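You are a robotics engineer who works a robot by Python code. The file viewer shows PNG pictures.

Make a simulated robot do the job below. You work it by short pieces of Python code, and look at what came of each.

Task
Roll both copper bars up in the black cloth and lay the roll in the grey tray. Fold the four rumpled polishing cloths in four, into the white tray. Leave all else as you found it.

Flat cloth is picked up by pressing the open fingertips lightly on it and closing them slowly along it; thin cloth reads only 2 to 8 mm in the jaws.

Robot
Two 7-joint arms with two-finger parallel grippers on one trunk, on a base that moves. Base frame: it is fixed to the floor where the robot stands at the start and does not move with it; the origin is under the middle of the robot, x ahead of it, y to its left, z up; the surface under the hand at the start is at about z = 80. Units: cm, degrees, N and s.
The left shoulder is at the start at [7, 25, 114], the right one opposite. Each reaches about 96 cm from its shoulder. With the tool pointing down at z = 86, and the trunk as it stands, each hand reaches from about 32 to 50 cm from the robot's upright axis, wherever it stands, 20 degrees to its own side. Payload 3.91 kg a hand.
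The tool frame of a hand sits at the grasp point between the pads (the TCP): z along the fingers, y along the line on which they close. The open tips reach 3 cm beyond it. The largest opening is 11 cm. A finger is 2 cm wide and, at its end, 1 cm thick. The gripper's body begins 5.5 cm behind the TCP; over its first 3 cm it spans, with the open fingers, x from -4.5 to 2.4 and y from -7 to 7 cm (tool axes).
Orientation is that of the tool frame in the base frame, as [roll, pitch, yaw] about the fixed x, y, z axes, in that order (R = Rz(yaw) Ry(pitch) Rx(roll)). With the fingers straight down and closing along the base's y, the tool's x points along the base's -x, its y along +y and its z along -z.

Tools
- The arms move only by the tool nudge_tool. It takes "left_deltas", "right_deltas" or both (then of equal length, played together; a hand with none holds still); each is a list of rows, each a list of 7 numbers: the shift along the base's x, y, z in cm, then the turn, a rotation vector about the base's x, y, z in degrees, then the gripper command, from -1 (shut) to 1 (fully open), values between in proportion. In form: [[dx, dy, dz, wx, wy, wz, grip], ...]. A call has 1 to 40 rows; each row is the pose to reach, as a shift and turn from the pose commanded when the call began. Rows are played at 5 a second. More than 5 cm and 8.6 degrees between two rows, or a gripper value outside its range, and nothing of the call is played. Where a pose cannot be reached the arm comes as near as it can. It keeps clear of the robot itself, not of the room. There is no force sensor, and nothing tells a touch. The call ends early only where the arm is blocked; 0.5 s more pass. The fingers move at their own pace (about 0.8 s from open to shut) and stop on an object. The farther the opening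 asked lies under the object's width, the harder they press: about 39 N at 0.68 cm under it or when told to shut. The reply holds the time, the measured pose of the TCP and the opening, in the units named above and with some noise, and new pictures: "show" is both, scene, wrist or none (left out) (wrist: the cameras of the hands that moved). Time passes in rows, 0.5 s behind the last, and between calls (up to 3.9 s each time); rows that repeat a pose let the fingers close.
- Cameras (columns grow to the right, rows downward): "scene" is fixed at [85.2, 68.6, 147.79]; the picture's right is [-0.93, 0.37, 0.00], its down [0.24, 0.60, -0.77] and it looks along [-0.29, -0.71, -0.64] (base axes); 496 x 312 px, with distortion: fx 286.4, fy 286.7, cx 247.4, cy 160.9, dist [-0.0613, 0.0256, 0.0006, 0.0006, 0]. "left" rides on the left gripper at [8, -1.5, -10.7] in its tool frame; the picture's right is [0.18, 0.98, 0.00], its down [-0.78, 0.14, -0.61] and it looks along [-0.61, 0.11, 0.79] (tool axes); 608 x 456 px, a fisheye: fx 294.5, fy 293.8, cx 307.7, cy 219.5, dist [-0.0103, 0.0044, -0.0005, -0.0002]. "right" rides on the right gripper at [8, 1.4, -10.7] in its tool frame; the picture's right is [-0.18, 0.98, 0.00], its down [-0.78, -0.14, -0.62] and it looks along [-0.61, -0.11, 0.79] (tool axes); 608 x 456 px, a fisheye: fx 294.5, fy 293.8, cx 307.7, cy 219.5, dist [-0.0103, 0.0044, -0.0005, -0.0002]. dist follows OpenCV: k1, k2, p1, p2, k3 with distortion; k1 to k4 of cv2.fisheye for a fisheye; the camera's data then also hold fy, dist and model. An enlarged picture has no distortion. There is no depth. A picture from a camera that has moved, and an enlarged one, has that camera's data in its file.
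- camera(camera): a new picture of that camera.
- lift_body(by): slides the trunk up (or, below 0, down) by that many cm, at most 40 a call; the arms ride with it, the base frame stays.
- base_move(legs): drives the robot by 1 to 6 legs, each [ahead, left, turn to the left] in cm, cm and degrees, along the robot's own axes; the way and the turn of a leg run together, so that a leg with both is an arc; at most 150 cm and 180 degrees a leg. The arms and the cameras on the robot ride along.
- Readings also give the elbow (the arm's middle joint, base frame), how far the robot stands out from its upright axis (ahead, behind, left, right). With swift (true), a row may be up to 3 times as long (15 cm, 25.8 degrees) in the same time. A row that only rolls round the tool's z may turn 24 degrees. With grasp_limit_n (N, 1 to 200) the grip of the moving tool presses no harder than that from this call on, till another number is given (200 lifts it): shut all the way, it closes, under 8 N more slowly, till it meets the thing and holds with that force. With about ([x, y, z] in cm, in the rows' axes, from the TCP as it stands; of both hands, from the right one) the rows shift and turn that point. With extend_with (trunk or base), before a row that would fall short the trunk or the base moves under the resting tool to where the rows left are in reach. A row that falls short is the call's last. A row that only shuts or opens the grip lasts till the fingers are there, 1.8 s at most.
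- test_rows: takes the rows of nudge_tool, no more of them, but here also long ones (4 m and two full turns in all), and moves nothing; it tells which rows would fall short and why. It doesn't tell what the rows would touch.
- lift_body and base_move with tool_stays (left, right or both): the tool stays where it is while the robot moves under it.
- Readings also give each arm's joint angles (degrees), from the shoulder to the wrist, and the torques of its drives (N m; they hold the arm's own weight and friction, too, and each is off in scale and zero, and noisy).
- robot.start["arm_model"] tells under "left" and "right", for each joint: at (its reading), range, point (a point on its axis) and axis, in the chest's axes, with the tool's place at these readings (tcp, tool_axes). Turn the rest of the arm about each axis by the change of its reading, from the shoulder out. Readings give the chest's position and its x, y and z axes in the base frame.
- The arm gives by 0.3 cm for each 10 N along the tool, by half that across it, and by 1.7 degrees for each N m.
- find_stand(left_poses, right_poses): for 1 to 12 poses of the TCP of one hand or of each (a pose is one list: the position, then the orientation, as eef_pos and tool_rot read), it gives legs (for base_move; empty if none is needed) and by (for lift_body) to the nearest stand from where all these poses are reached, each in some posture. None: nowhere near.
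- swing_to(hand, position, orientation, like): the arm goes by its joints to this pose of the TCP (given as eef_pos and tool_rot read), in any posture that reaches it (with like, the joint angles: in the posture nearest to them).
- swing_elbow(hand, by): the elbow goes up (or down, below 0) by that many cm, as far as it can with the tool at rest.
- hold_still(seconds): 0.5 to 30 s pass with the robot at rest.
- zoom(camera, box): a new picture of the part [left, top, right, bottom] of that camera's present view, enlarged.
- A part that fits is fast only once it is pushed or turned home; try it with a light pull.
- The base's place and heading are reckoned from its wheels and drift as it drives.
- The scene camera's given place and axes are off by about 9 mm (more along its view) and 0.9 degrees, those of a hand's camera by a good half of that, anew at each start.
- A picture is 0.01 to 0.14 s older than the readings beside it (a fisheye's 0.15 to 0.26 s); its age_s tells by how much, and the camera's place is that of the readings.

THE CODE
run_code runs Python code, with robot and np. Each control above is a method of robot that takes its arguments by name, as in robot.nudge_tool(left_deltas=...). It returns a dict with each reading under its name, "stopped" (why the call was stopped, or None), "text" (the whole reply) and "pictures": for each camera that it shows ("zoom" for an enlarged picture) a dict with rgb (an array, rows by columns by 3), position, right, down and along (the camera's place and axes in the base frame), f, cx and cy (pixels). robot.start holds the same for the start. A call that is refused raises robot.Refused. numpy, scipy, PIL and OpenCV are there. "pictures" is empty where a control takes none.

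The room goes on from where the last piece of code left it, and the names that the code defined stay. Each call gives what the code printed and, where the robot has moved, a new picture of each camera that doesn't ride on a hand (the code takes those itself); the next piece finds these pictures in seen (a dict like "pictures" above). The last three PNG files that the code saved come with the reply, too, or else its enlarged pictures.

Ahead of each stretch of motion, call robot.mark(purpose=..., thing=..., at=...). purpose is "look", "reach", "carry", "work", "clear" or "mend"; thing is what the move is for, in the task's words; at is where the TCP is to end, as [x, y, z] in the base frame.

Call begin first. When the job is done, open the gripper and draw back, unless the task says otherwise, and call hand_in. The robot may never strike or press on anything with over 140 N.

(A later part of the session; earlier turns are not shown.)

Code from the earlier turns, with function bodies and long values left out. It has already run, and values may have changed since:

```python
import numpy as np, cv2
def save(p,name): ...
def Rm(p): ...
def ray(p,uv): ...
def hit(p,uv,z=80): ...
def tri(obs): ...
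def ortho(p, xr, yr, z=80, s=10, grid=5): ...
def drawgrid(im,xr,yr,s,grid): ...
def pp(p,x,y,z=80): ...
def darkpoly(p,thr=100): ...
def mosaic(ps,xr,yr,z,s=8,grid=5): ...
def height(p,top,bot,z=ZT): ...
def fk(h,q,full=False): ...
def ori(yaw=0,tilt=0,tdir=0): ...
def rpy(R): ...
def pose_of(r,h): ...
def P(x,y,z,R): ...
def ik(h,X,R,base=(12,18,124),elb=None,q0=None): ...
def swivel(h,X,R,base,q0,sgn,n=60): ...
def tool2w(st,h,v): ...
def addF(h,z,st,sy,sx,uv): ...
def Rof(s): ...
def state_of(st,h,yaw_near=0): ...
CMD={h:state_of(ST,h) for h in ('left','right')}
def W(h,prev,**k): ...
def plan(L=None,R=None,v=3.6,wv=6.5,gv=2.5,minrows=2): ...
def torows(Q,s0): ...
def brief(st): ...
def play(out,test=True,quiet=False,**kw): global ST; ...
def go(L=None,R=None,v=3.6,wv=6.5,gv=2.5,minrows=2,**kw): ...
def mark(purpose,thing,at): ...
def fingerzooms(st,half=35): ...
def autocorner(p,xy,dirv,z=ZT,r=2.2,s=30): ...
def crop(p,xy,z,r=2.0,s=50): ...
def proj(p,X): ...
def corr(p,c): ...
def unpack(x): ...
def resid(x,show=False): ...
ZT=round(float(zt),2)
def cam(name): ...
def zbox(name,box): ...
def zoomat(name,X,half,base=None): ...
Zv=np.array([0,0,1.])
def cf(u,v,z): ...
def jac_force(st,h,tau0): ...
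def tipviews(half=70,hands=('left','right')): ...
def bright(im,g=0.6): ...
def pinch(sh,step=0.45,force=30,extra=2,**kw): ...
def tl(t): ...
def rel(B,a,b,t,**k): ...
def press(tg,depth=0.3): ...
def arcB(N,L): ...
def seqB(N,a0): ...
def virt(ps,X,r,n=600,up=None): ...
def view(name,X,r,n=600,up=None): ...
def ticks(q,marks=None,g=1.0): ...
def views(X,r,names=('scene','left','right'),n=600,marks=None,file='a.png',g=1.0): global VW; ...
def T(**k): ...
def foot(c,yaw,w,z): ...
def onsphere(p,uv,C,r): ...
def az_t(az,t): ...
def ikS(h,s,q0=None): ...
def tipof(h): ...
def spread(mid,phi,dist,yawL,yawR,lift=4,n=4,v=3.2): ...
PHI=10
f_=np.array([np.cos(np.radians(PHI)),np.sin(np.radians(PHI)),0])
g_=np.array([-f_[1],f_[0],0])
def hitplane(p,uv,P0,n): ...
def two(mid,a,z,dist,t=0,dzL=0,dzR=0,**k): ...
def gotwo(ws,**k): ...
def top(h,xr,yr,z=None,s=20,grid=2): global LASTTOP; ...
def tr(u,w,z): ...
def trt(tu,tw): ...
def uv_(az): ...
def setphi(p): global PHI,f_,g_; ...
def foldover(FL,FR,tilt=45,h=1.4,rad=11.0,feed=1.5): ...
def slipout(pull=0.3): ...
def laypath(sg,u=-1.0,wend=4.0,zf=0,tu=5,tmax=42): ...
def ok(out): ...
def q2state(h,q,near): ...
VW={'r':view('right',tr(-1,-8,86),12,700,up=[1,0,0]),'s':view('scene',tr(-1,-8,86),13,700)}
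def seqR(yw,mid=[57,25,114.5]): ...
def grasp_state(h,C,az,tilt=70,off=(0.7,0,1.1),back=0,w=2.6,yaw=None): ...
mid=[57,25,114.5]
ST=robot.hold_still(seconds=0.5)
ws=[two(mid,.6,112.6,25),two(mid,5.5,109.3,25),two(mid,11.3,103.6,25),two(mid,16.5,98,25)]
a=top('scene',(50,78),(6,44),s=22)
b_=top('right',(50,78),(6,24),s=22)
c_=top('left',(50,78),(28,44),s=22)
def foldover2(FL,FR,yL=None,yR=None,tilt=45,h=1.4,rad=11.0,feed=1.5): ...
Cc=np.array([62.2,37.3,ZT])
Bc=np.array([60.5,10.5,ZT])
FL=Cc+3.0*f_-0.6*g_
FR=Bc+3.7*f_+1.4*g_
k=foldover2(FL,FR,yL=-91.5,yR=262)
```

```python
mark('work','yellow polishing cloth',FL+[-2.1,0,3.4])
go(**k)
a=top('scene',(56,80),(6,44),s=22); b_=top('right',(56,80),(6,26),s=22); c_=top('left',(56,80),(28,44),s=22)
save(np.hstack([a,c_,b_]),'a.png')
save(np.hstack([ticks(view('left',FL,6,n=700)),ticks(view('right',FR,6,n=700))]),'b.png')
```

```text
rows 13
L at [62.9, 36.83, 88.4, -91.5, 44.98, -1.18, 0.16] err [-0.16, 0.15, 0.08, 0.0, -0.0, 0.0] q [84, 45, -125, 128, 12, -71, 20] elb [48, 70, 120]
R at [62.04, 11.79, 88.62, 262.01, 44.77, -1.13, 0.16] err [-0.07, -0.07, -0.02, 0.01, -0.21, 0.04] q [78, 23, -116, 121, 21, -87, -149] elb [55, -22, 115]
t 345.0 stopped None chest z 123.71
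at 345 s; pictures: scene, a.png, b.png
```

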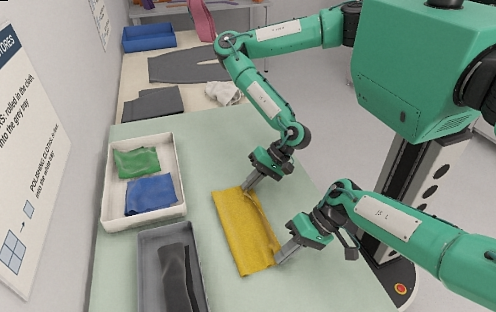

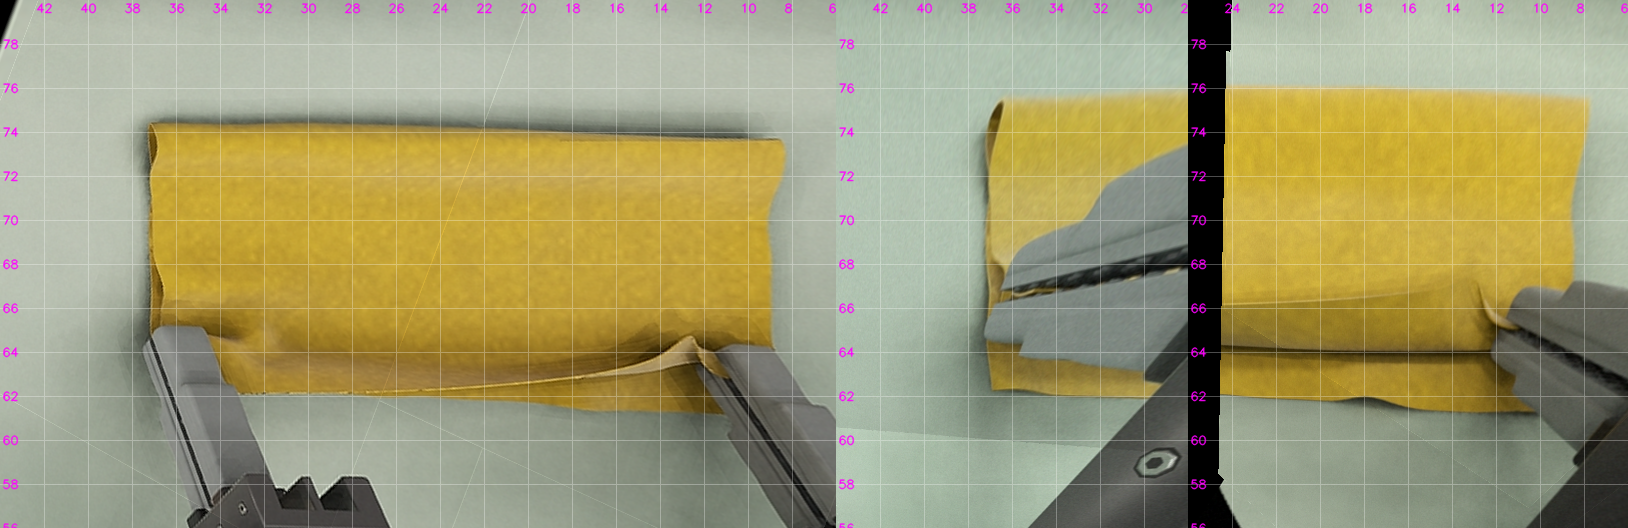

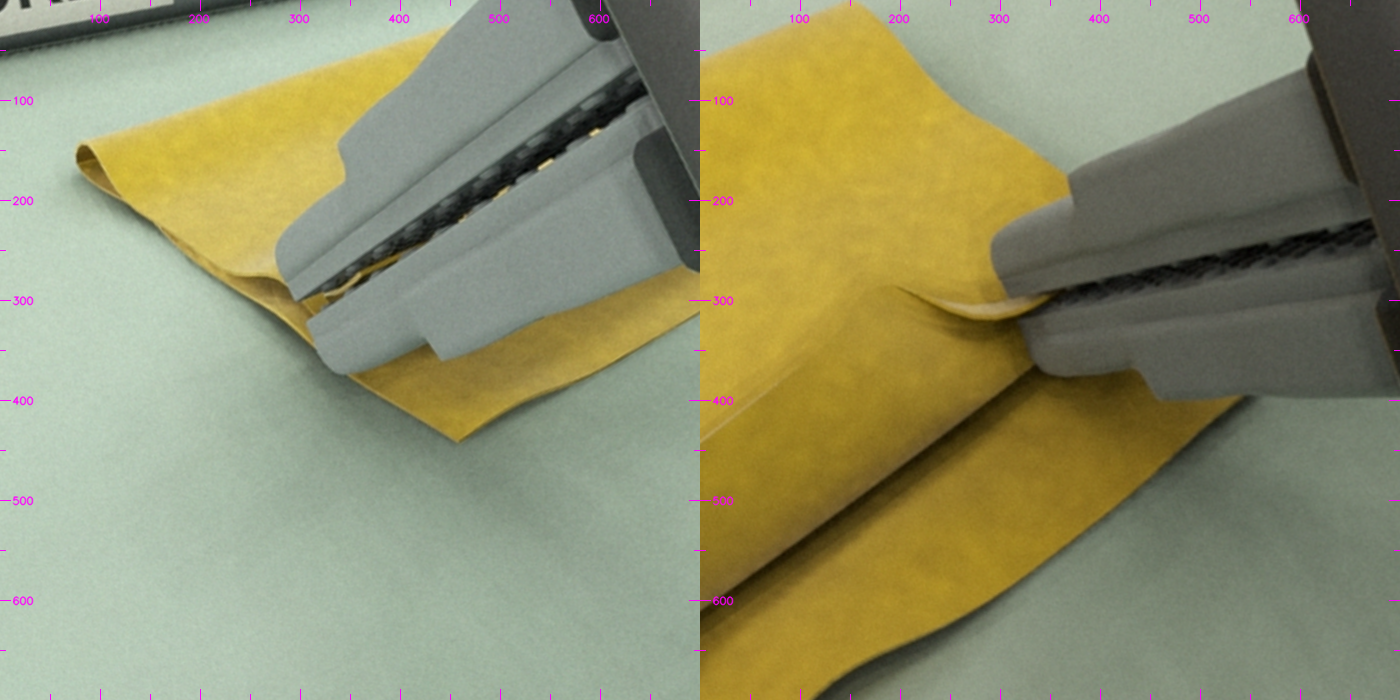

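```python
o=slipout()
mark('clear','yellow polishing cloth',o['left'][-1]['tip']+[-1.6,0,2.5])
go(L=o['left'],R=o['right'],grasp_limit_n=39)
a=top('scene',(56,80),(6,42),s=26)
save(a,'a.png')
save(np.hstack([ticks(view('left',Cc+[3,-2,0],7,n=700)),ticks(view('right',Bc+[3,2,0],7,n=700))]),'b.png')
```

```text
rows 8
L at [58.45, 36.96, 92.78, -91.4, 32.09, -0.78, 1.28] err [-0.15, 0.17, 0.04, 0.1, 0.1, 0.05] q [93, 48, -123, 136, 34, -71, 12] elb [47, 71, 124]
R at [57.62, 11.99, 93.01, 262.1, 32.06, -0.73, 1.32] err [-0.03, 0.01, -0.05, 0.1, 0.07, 0.11] q [82, 25, -109, 128, 40, -88, -152] elb [55, -23, 118]
t 347.7 stopped None chest z 123.67
at 348 s; pictures: scene, a.png, b.png
```

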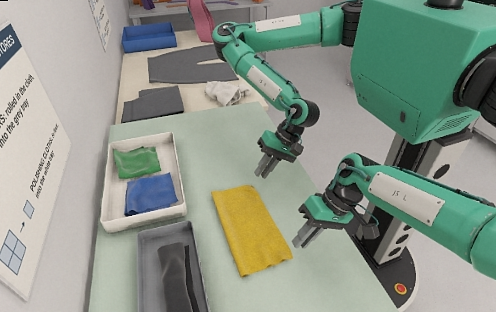

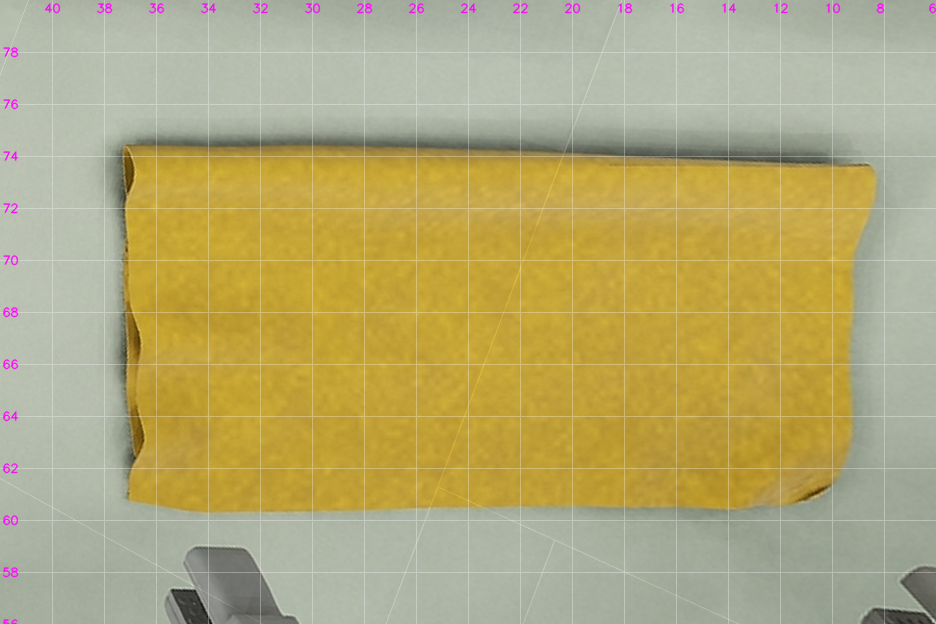

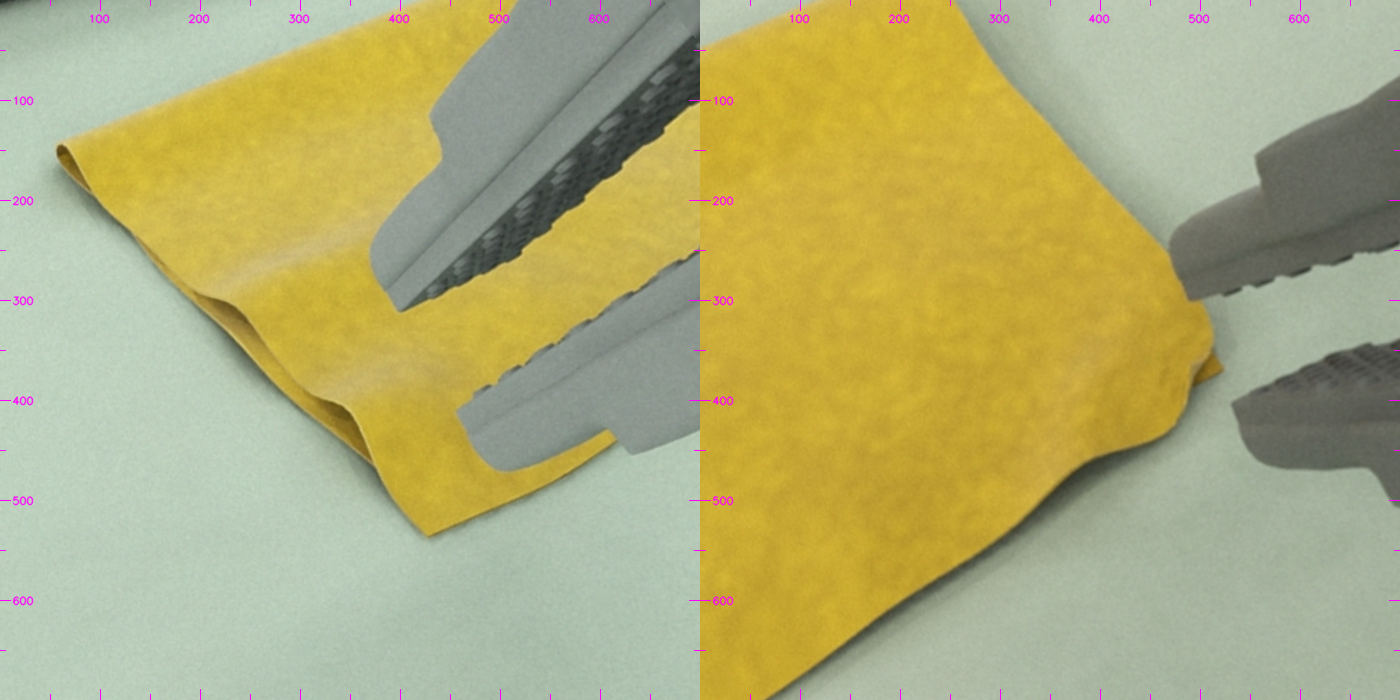

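```python
M=np.array([67.75,23.4,ZT])
for yw in (179,):
  for sg in (1,-1):
    wp=[dict(p=[M[0],M[1],93],yaw=yw,tx=0,ty=0),dict(z=88),dict(z=107)]+([dict(p=tr(-3,23,106.8),yaw=yw-3,**trt(4,4))] if sg>0 else [dict(p=tr(-10,-18,108),yaw=yw-3),dict(p=tr(-3,-23,106.8),**trt(4,-4))])+laypath(sg,-1,2.2,1.0)
    print(yw,sg,ok(plan(R=wp)))
    s=CMD['right'].copy(); q=ST['right_joint angles']; o=[]
    for k in wp:
        s=W('right',s,**{a:b for a,b in k.items() if a!='v'}); r=ikS('right',s,q); q=r[0] if isinstance(r,tuple) else r; o.append([int(v) for v in q[4:]])
    print(o)
print(tr(-1,2.2,0),tr(-3,23,0))
a=top('scene',(80,104),(-24,16),z=86,s=24); save(a,'a.png')
```

```text
179 1 every row is in reach
[[71, -92, -104], [68, -88, -105], [81, -102, -101], [78, -90, -138], [81, -84, -140], [84, -79, -144], [90, -73, -155], [98, -71, -170]]
179 -1 every row is in reach
[[71, -92, -104], [68, -88, -105], [81, -102, -101], [82, -100, -149], [75, -95, -161], [68, -95, -155], [63, -96, -149], [56, -97, -143], [51, -96, -143]]
[90.75590019 -1.43560262  0.        ] [90.21170675 19.45324258  0.        ]
at 348 s; pictures: scene, a.png
```

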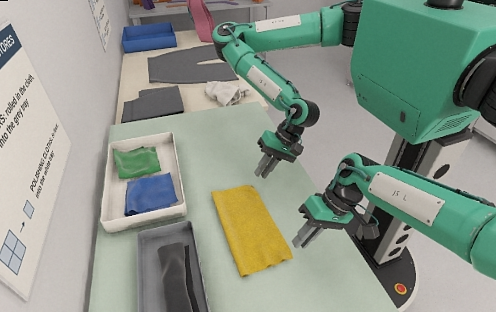

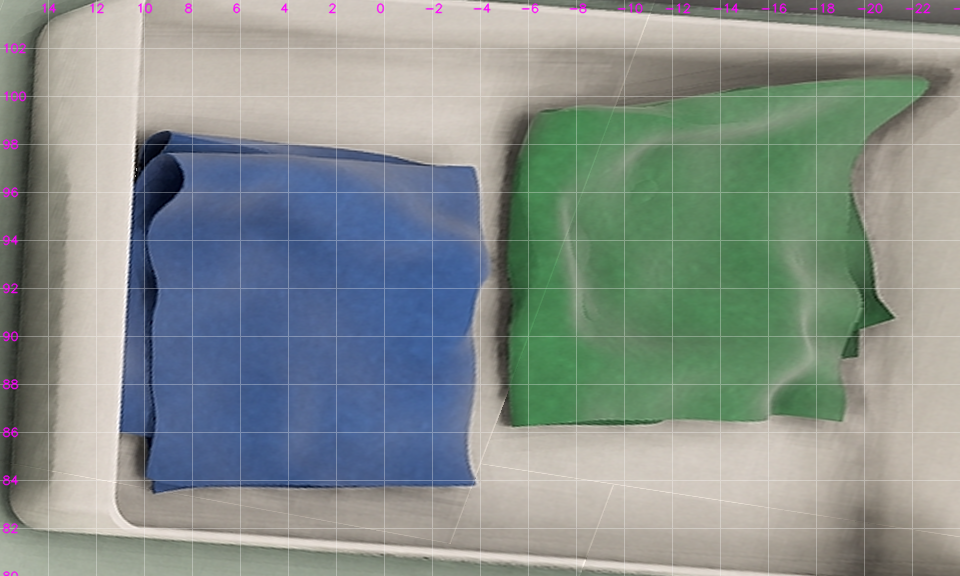

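```python
mark('reach','yellow polishing cloth',[M[0],M[1],91.5])
k=dict(L=[dict(p=[58,48,101],yaw=-65,tx=18,ty=0,w=2.2),dict(p=[61,62,103],yaw=-25,tx=5,ty=0,w=3.0)],
       R=[dict(p=[63,18,96.5],yaw=222,tx=14,ty=0,w=3.2),dict(p=[M[0],M[1],91.5],yaw=179.3,tx=0,ty=0,w=4.8)])
go(**k,wv=7.5)
a=top('right',(58,78),(6,42),s=26); save(a,'a.png')
a=top('left',(58,94),(52,82),s=28); save(a,'b.png')
```

```text
rows 14
L at [60.87, 62.2, 103.1, -25.21, 5.15, -0.11, 3.0] err [-0.13, 0.2, 0.1, -0.21, 0.15, -0.11] q [113, 80, -118, 116, 88, -80, 10] elb [27, 82, 126]
R at [67.75, 23.42, 91.47, 179.2, -0.1, 0.2, 4.72] err [-0.0, 0.02, -0.03, -0.1, -0.1, 0.2] q [70, 9, -84, 86, 70, -91, -104] elb [56, -12, 110]
t 351.1 stopped None chest z 123.51
at 351 s; pictures: scene, a.png, b.png
```

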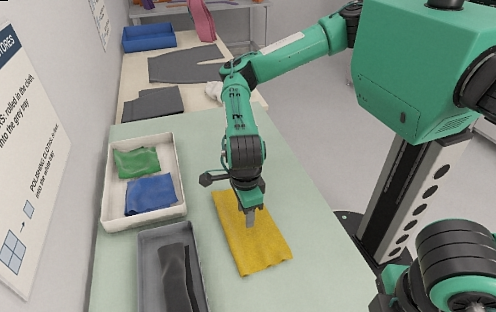

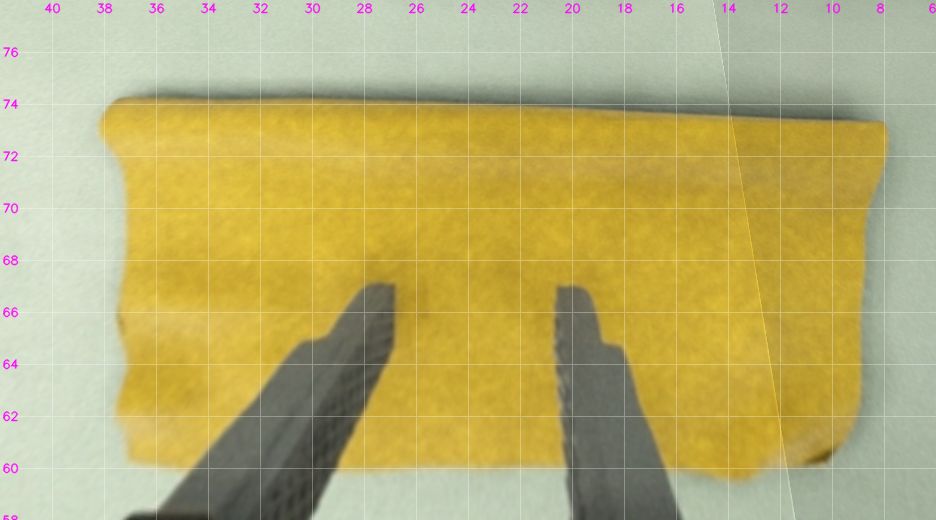

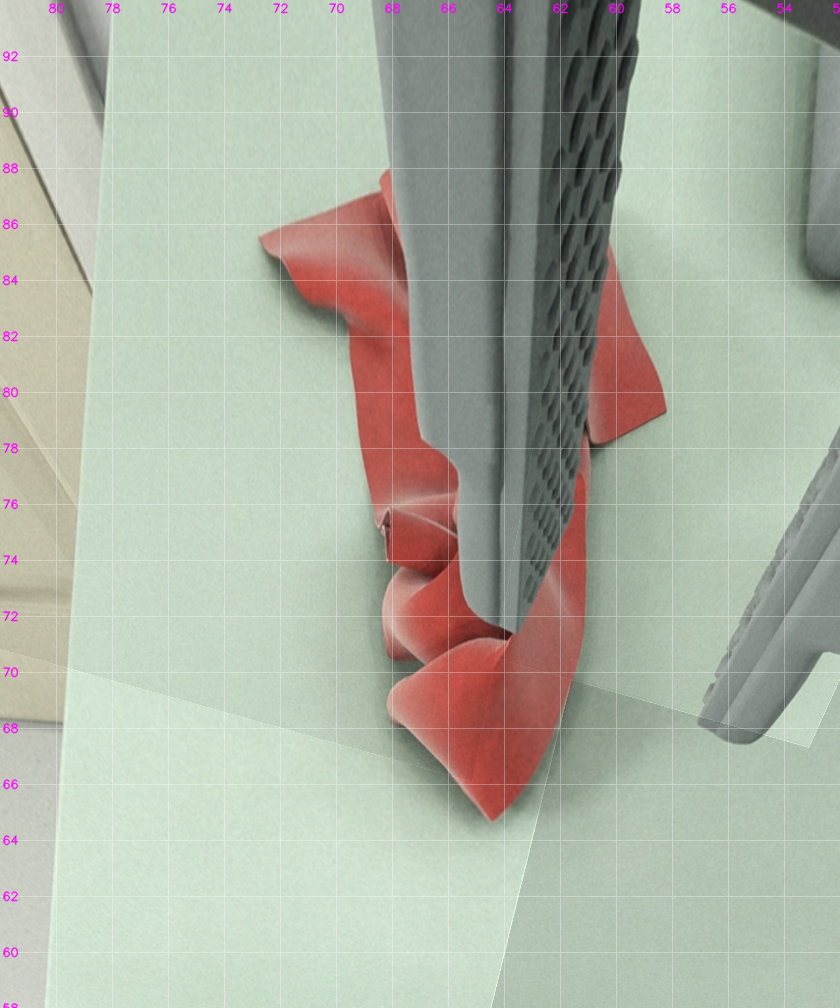

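```python
M=np.array([67.45,23.35,ZT])
mark('reach','yellow polishing cloth',[M[0],M[1],88])
press({'right':dict(x=M[0],y=M[1],z=88.25,yaw=178.8,w=4.8)},0.32)
pinch({'right':[0,0,0]},step=0.45)
views([M[0],M[1],85.5],9,names=('scene','right'),n=800,file='b.png',g=1.1)
```

```text
contact z {'right': 88.23} give {'right': np.float64(0.3)} adjusted 0
rows 12
L at [60.84, 62.21, 103.1, -25.31, 5.24, -0.16, 3.0] err [-0.16, 0.21, 0.1, -0.31, 0.24, -0.16] q [113, 80, -118, 116, 88, -80, 10] elb [28, 82, 126]
R at [67.47, 23.38, 88.23, 178.5, -0.3, 0.11, 0.28] err [0.02, 0.03, 0.3, -0.3, -0.3, 0.11] q [68, 9, -85, 85, 68, -89, -104] elb [56, -12, 109]
t 356.8 stopped None chest z 123.55
at 357 s; pictures: scene, b.png
```

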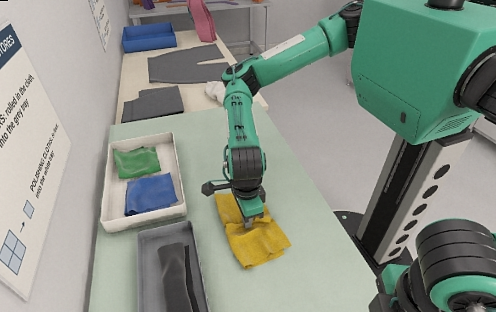

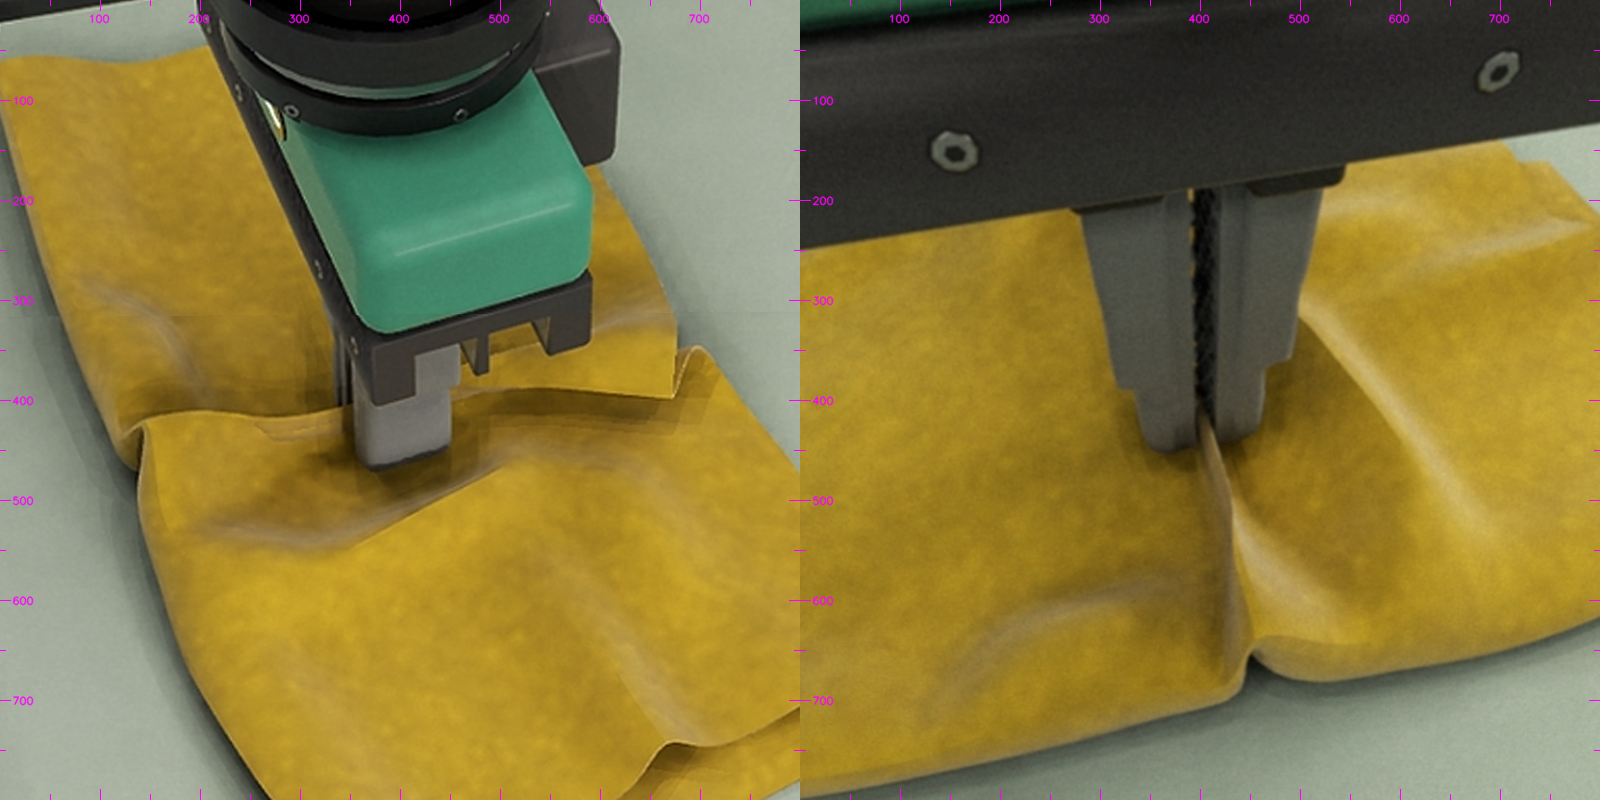

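```python
a=top('scene',(56,78),(6,42),s=26); b_=top('right',(56,78),(6,42),s=26)
save(np.vstack([a,b_]),'a.png')
save(np.hstack([ticks(view('scene',[62,23.4,85.5],4,n=800),g=1.2),ticks(view('right',[72,23.4,85.5],4,n=800),g=1.2)]),'b.png')
```

```text
at 357 s; pictures: a.png, b.png
```

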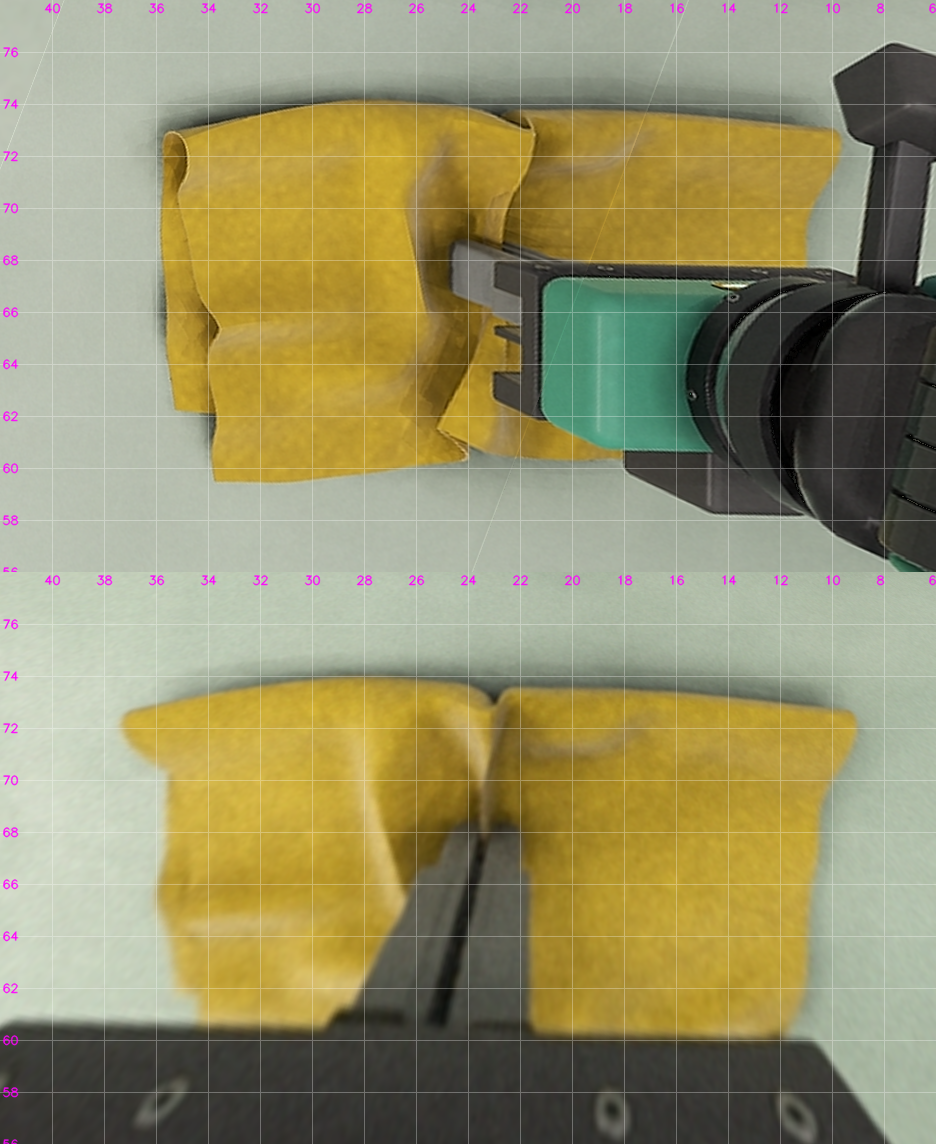

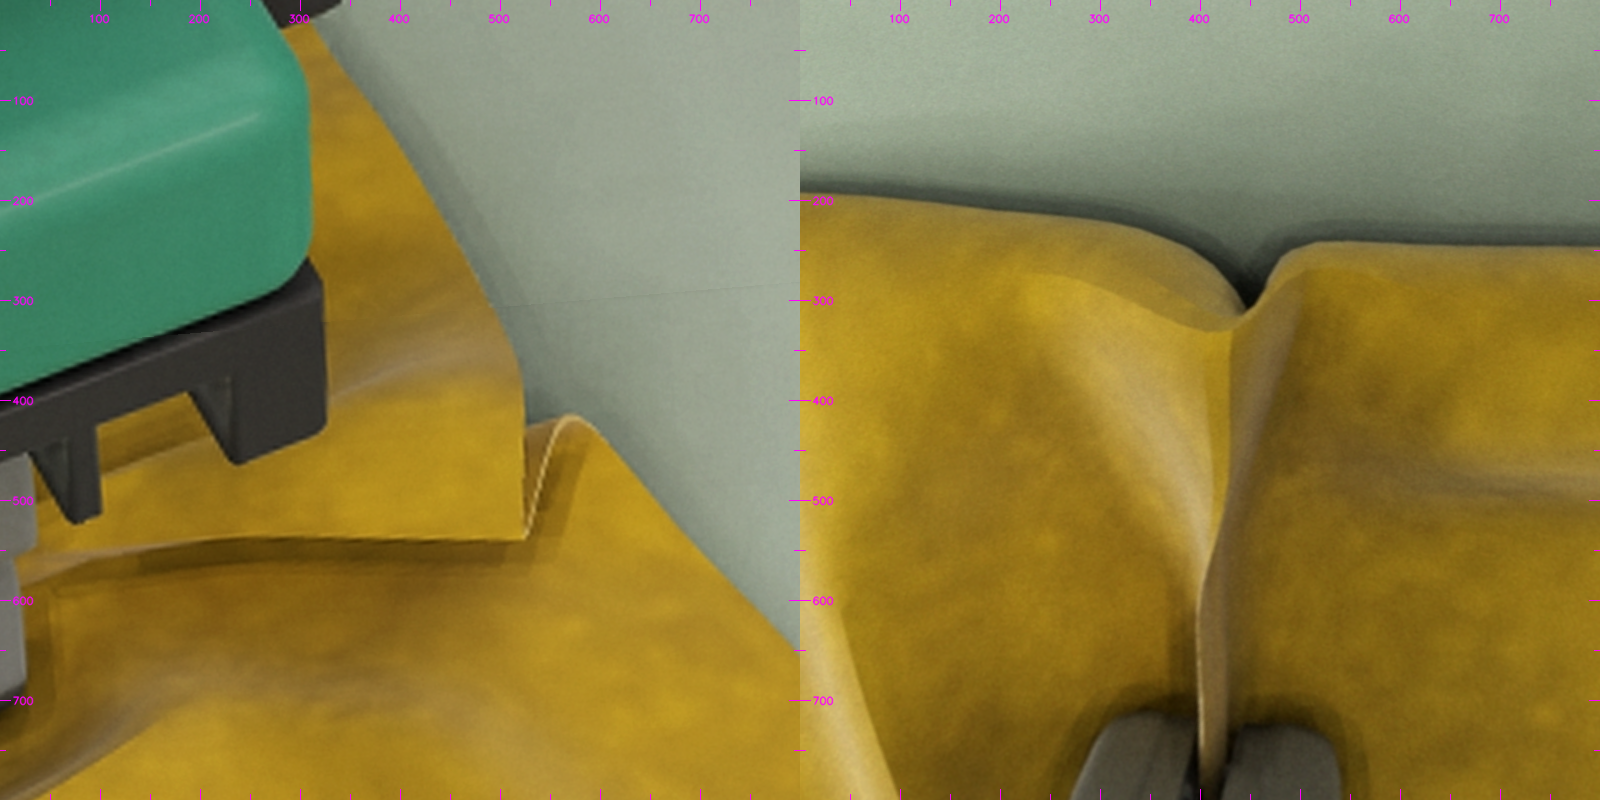

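```python
mark('work','yellow polishing cloth',[M[0],M[1],107])
go(R=[dict(z=91,v=1.2),dict(z=100,v=2.2),dict(z=107.5,v=2.0)],grasp_limit_n=39)
ST=robot.hold_still(seconds=0.6)
views([M[0],M[1],97.5],10,names=('scene','right'),n=800,file='b.png',g=1.1)
```

```text
rows 12
L at [60.88, 62.21, 103.06, -25.31, 5.15, -0.12, 3.0] err [-0.12, 0.21, 0.06, -0.31, 0.15, -0.12] q [113, 80, -118, 116, 88, -79, 10] elb [27, 82, 126]
R at [67.44, 23.34, 107.44, 178.7, -0.3, 0.01, 0.24] err [-0.01, -0.01, -0.06, -0.1, -0.3, 0.01] q [84, 10, -78, 90, 84, -101, -99] elb [58, -12, 120]
t 359.6 stopped None chest z 123.7
at 361 s; pictures: scene, b.png
```

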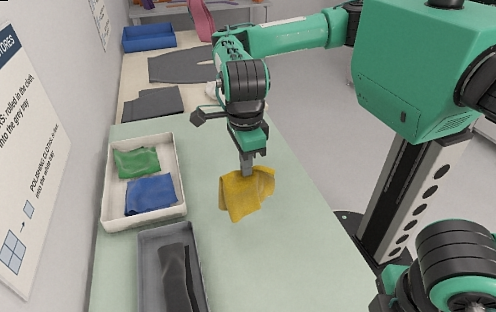

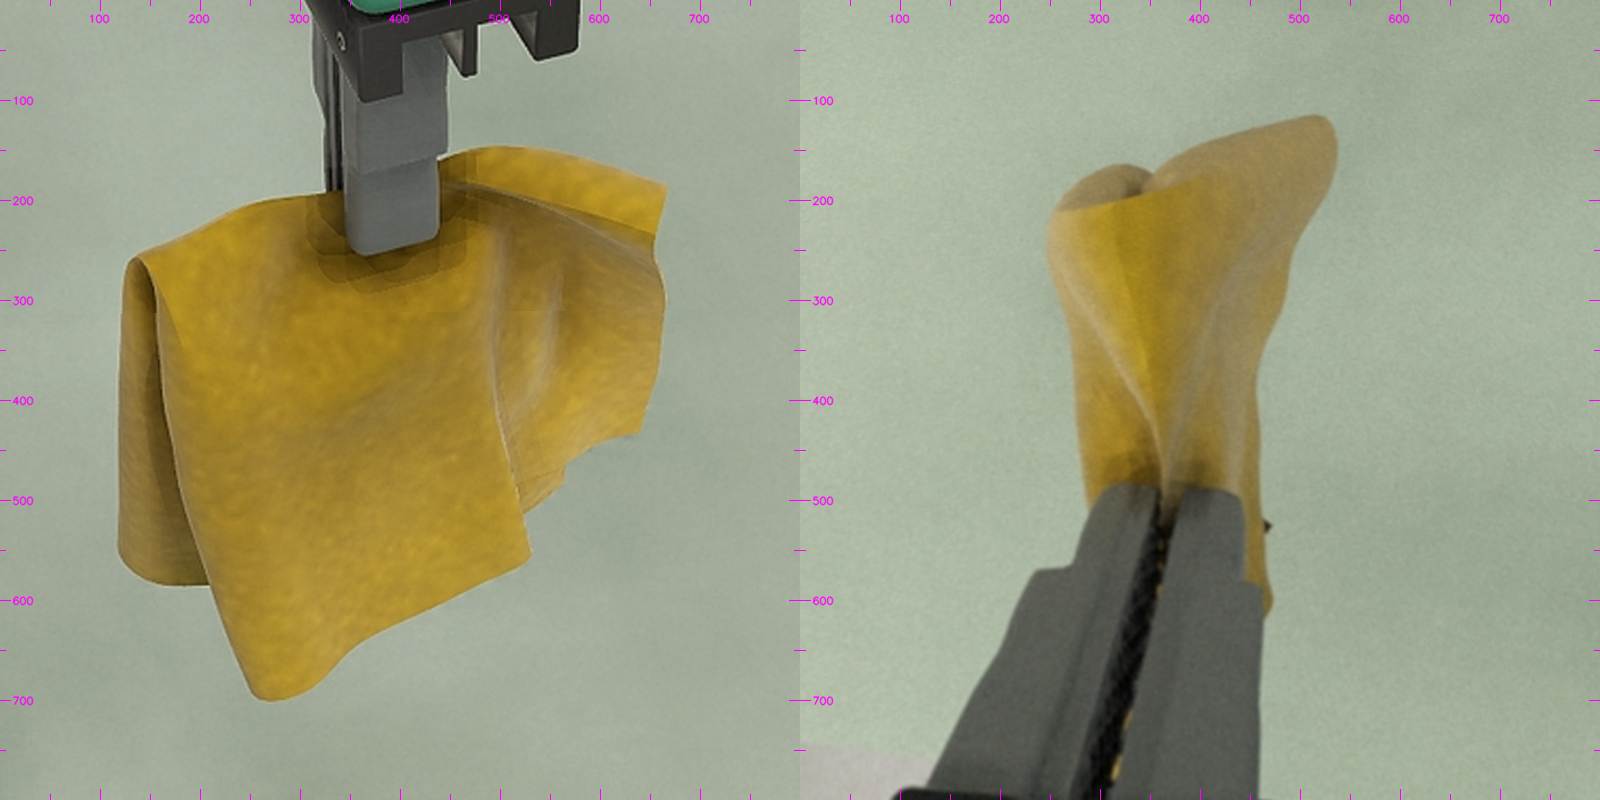

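```python
q=view('scene',[M[0]-2,M[1],97],8,n=1000); save(ticks(q,g=1.3),'a.png'); VW['s']=q
t=tipof('right'); print(t)
save(cam('right'),'b.png')
```

```text
[ 67.45  23.35 104.5 ]
at 361 s; pictures: a.png, b.png
```

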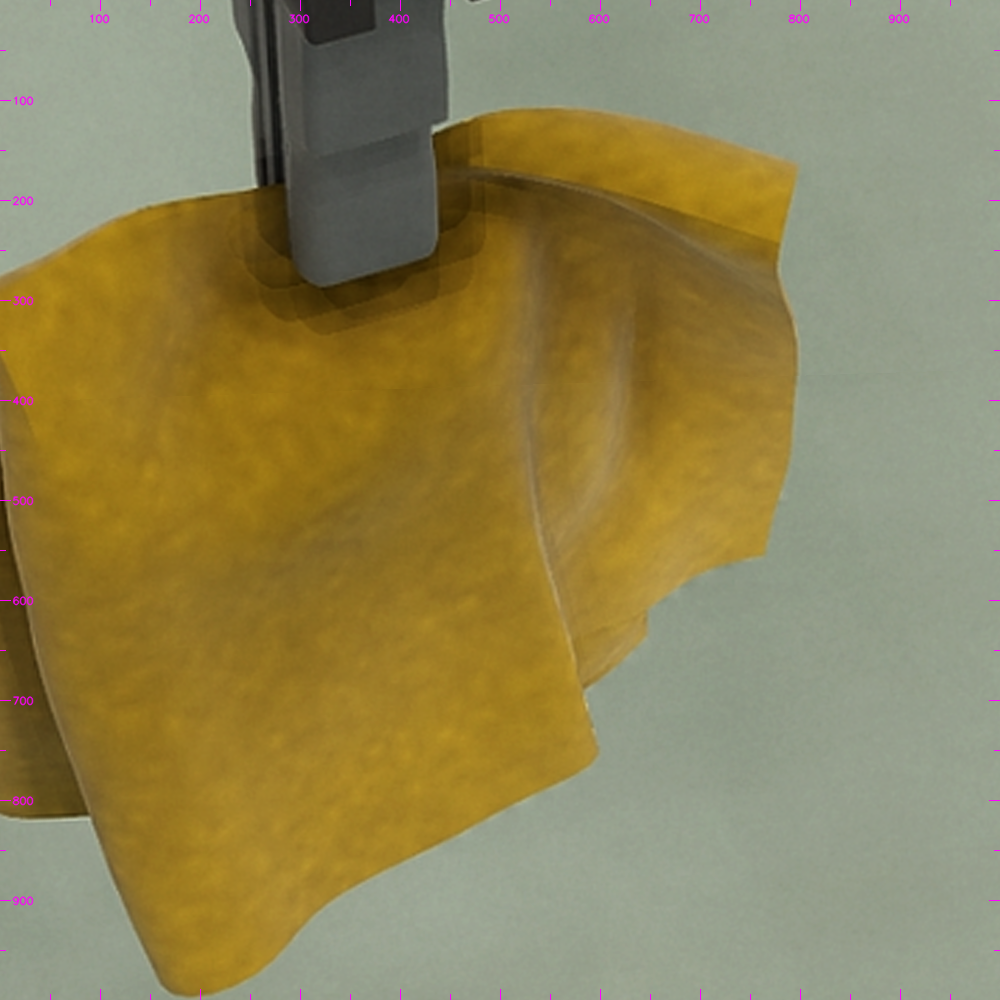

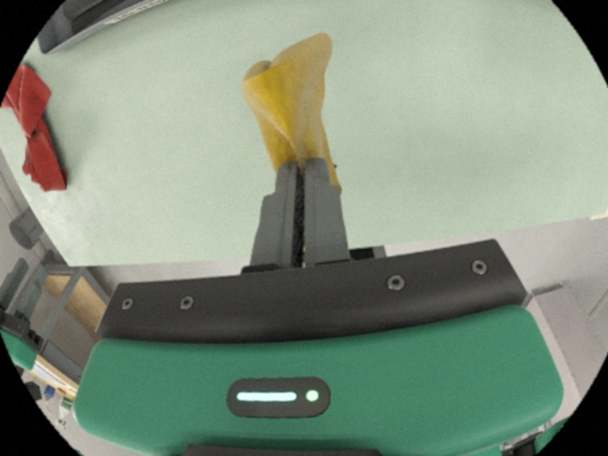

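```python
views([M[0]+4,M[1],95],8,names=('scene','right'),n=800,file='b.png',g=1.3)
```

```text
at 361 s; pictures: b.png
```

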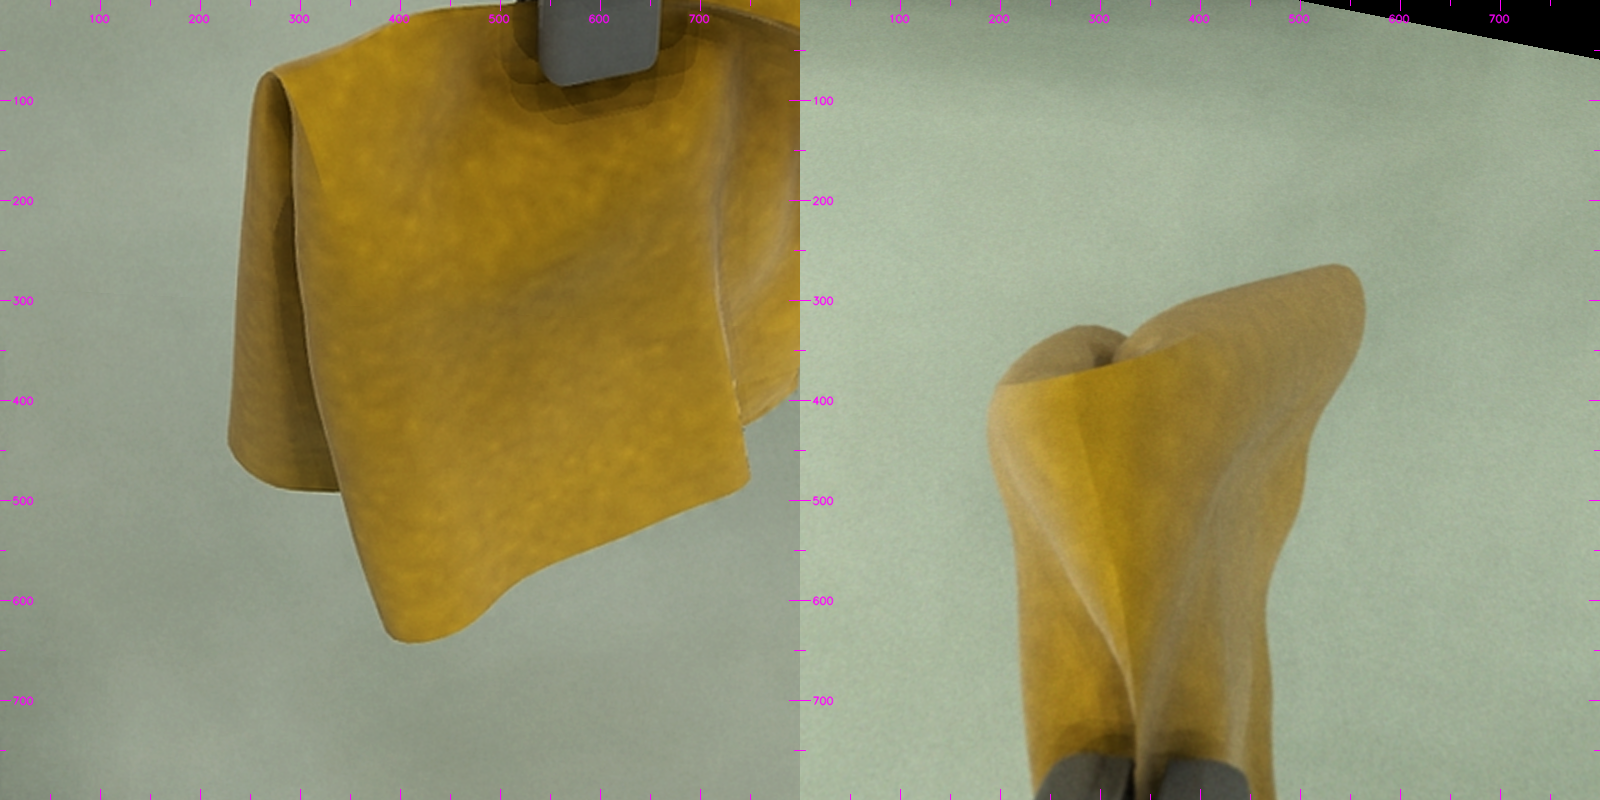

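```python
Ff=T(s=(390,632),r=(285,326)); Fb=T(s=(230,450),r=(535,265)); Ft=T(s=(270,73),r=(290,372))
print(np.linalg.norm(Ff-Ft),np.linalg.norm(Fb-Ft))
t=tipof('right')
for uv in ((765,555),(597,755),(647,637),(797,165)):
    print(uv,[hitplane(q,uv,np.array([0,y,0]),np.array([0,1.,0])).round(1) for y in (19,21,23,25)])
```

```text
[72.57 26.29 91.49] miss [0.03 0.03]
[74.18 20.55 91.31] miss [0.17 0.17]
[ 73.62  23.76 104.96] miss [0.35 0.35]
13.74604372493593 14.035954500128382
(765, 555) [array([58.2, 19. , 88.4]), array([59.3, 21. , 90.8]), array([60.4, 23. , 93.3]), array([61.5, 25. , 95.7])]
(597, 755) [array([61.6, 19. , 84.3]), array([62.5, 21. , 86.9]), array([63.5, 23. , 89.5]), array([64.4, 25. , 92. ])]
(647, 637) [array([60.6, 19. , 87.2]), array([61.6, 21. , 89.7]), array([62.6, 23. , 92.1]), array([63.6, 25. , 94.6])]
(797, 165) [array([58.1, 19. , 98. ]), array([ 59.2,  21. , 100. ]), array([ 60.3,  23. , 102. ]), array([ 61.4,  25. , 104.1])]
at 361 s; pictures: none, as the robot has not moved
```

```python
wp=[dict(tip=[72,6,104.8],yaw=178,v=3.5),dict(tip=tr(-11,-18,104.8),yaw=176.5,**trt(2,0),v=3.5),dict(tip=tr(-4,-25,103.6),**trt(4,-2),yaw=176,v=2.5),dict(tip=tr(0.3,-24.5,100.4),**trt(5,-4),v=1.6)]
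lp=[dict(tip=tr(0.5,-18.6,100.2),**trt(5,-13),v=2),dict(tip=tr(0.5,-13.5,98.3),**trt(5,-22),v=2),dict(tip=tr(0.5,-8.0,93.3),**trt(5,-32),v=2),dict(tip=tr(0.5,-3.4,88.7),**trt(5,-42),v=1.6)]
print(ok(plan(R=wp+lp)))
mark('carry','yellow polishing cloth',tr(0.5,-1.4,91))
go(R=wp)
views(tr(0.3,-22,93),12,names=('scene','right'),n=800,file='b.png',g=1.2)
```

```text
every row is in reach
rows 22
L at [60.87, 62.15, 103.1, -25.31, 5.15, -0.12, 3.0] err [-0.13, 0.15, 0.1, -0.31, 0.15, -0.12] q [113, 80, -118, 116, 88, -79, 10] elb [27, 82, 126]
R at [89.96, -27.97, 103.37, 176.02, 4.81, -4.43, 0.28] err [0.02, -0.04, -0.01, 0.02, 0.1, -0.09] q [83, 38, -76, 49, 75, -90, -166] elb [51, -31, 120]
t 365.9 stopped None chest z 123.85
at 367 s; pictures: scene, b.png
```

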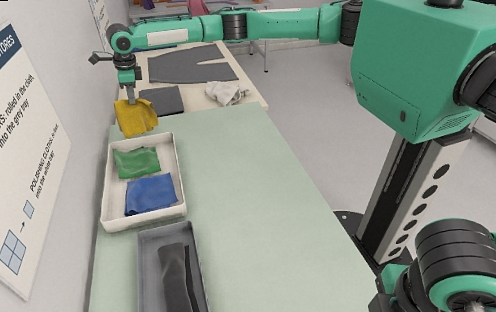

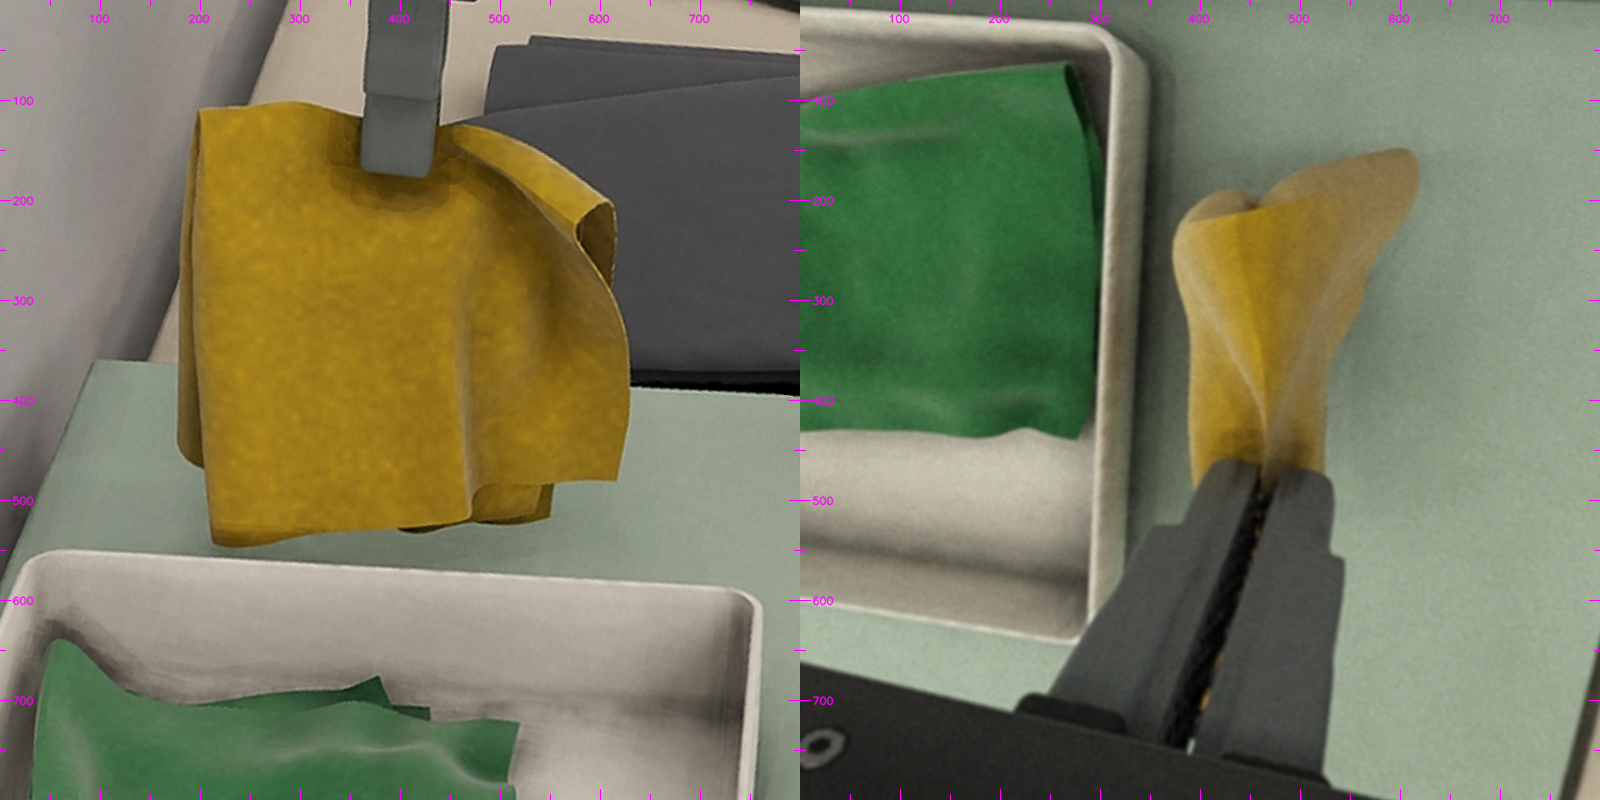

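```python
go(R=lp)
views(tr(0.5,-9,87),12,names=('scene','right'),n=900,file='b.png',g=1.2)
```

```text
rows 16
L at [60.87, 62.2, 103.08, -25.31, 5.15, -0.12, 3.0] err [-0.13, 0.2, 0.08, -0.31, 0.15, -0.12] q [113, 80, -118, 116, 88, -79, 10] elb [27, 82, 126]
R at [91.78, -5.1, 90.92, 176.09, 2.28, -42.15, 0.28] err [0.02, 0.01, 0.0, 0.09, 0.22, 0.09] q [77, 2, -96, 28, 51, -94, -146] elb [58, -7, 115]
t 371.2 stopped None chest z 123.76
at 371 s; pictures: scene, b.png
```

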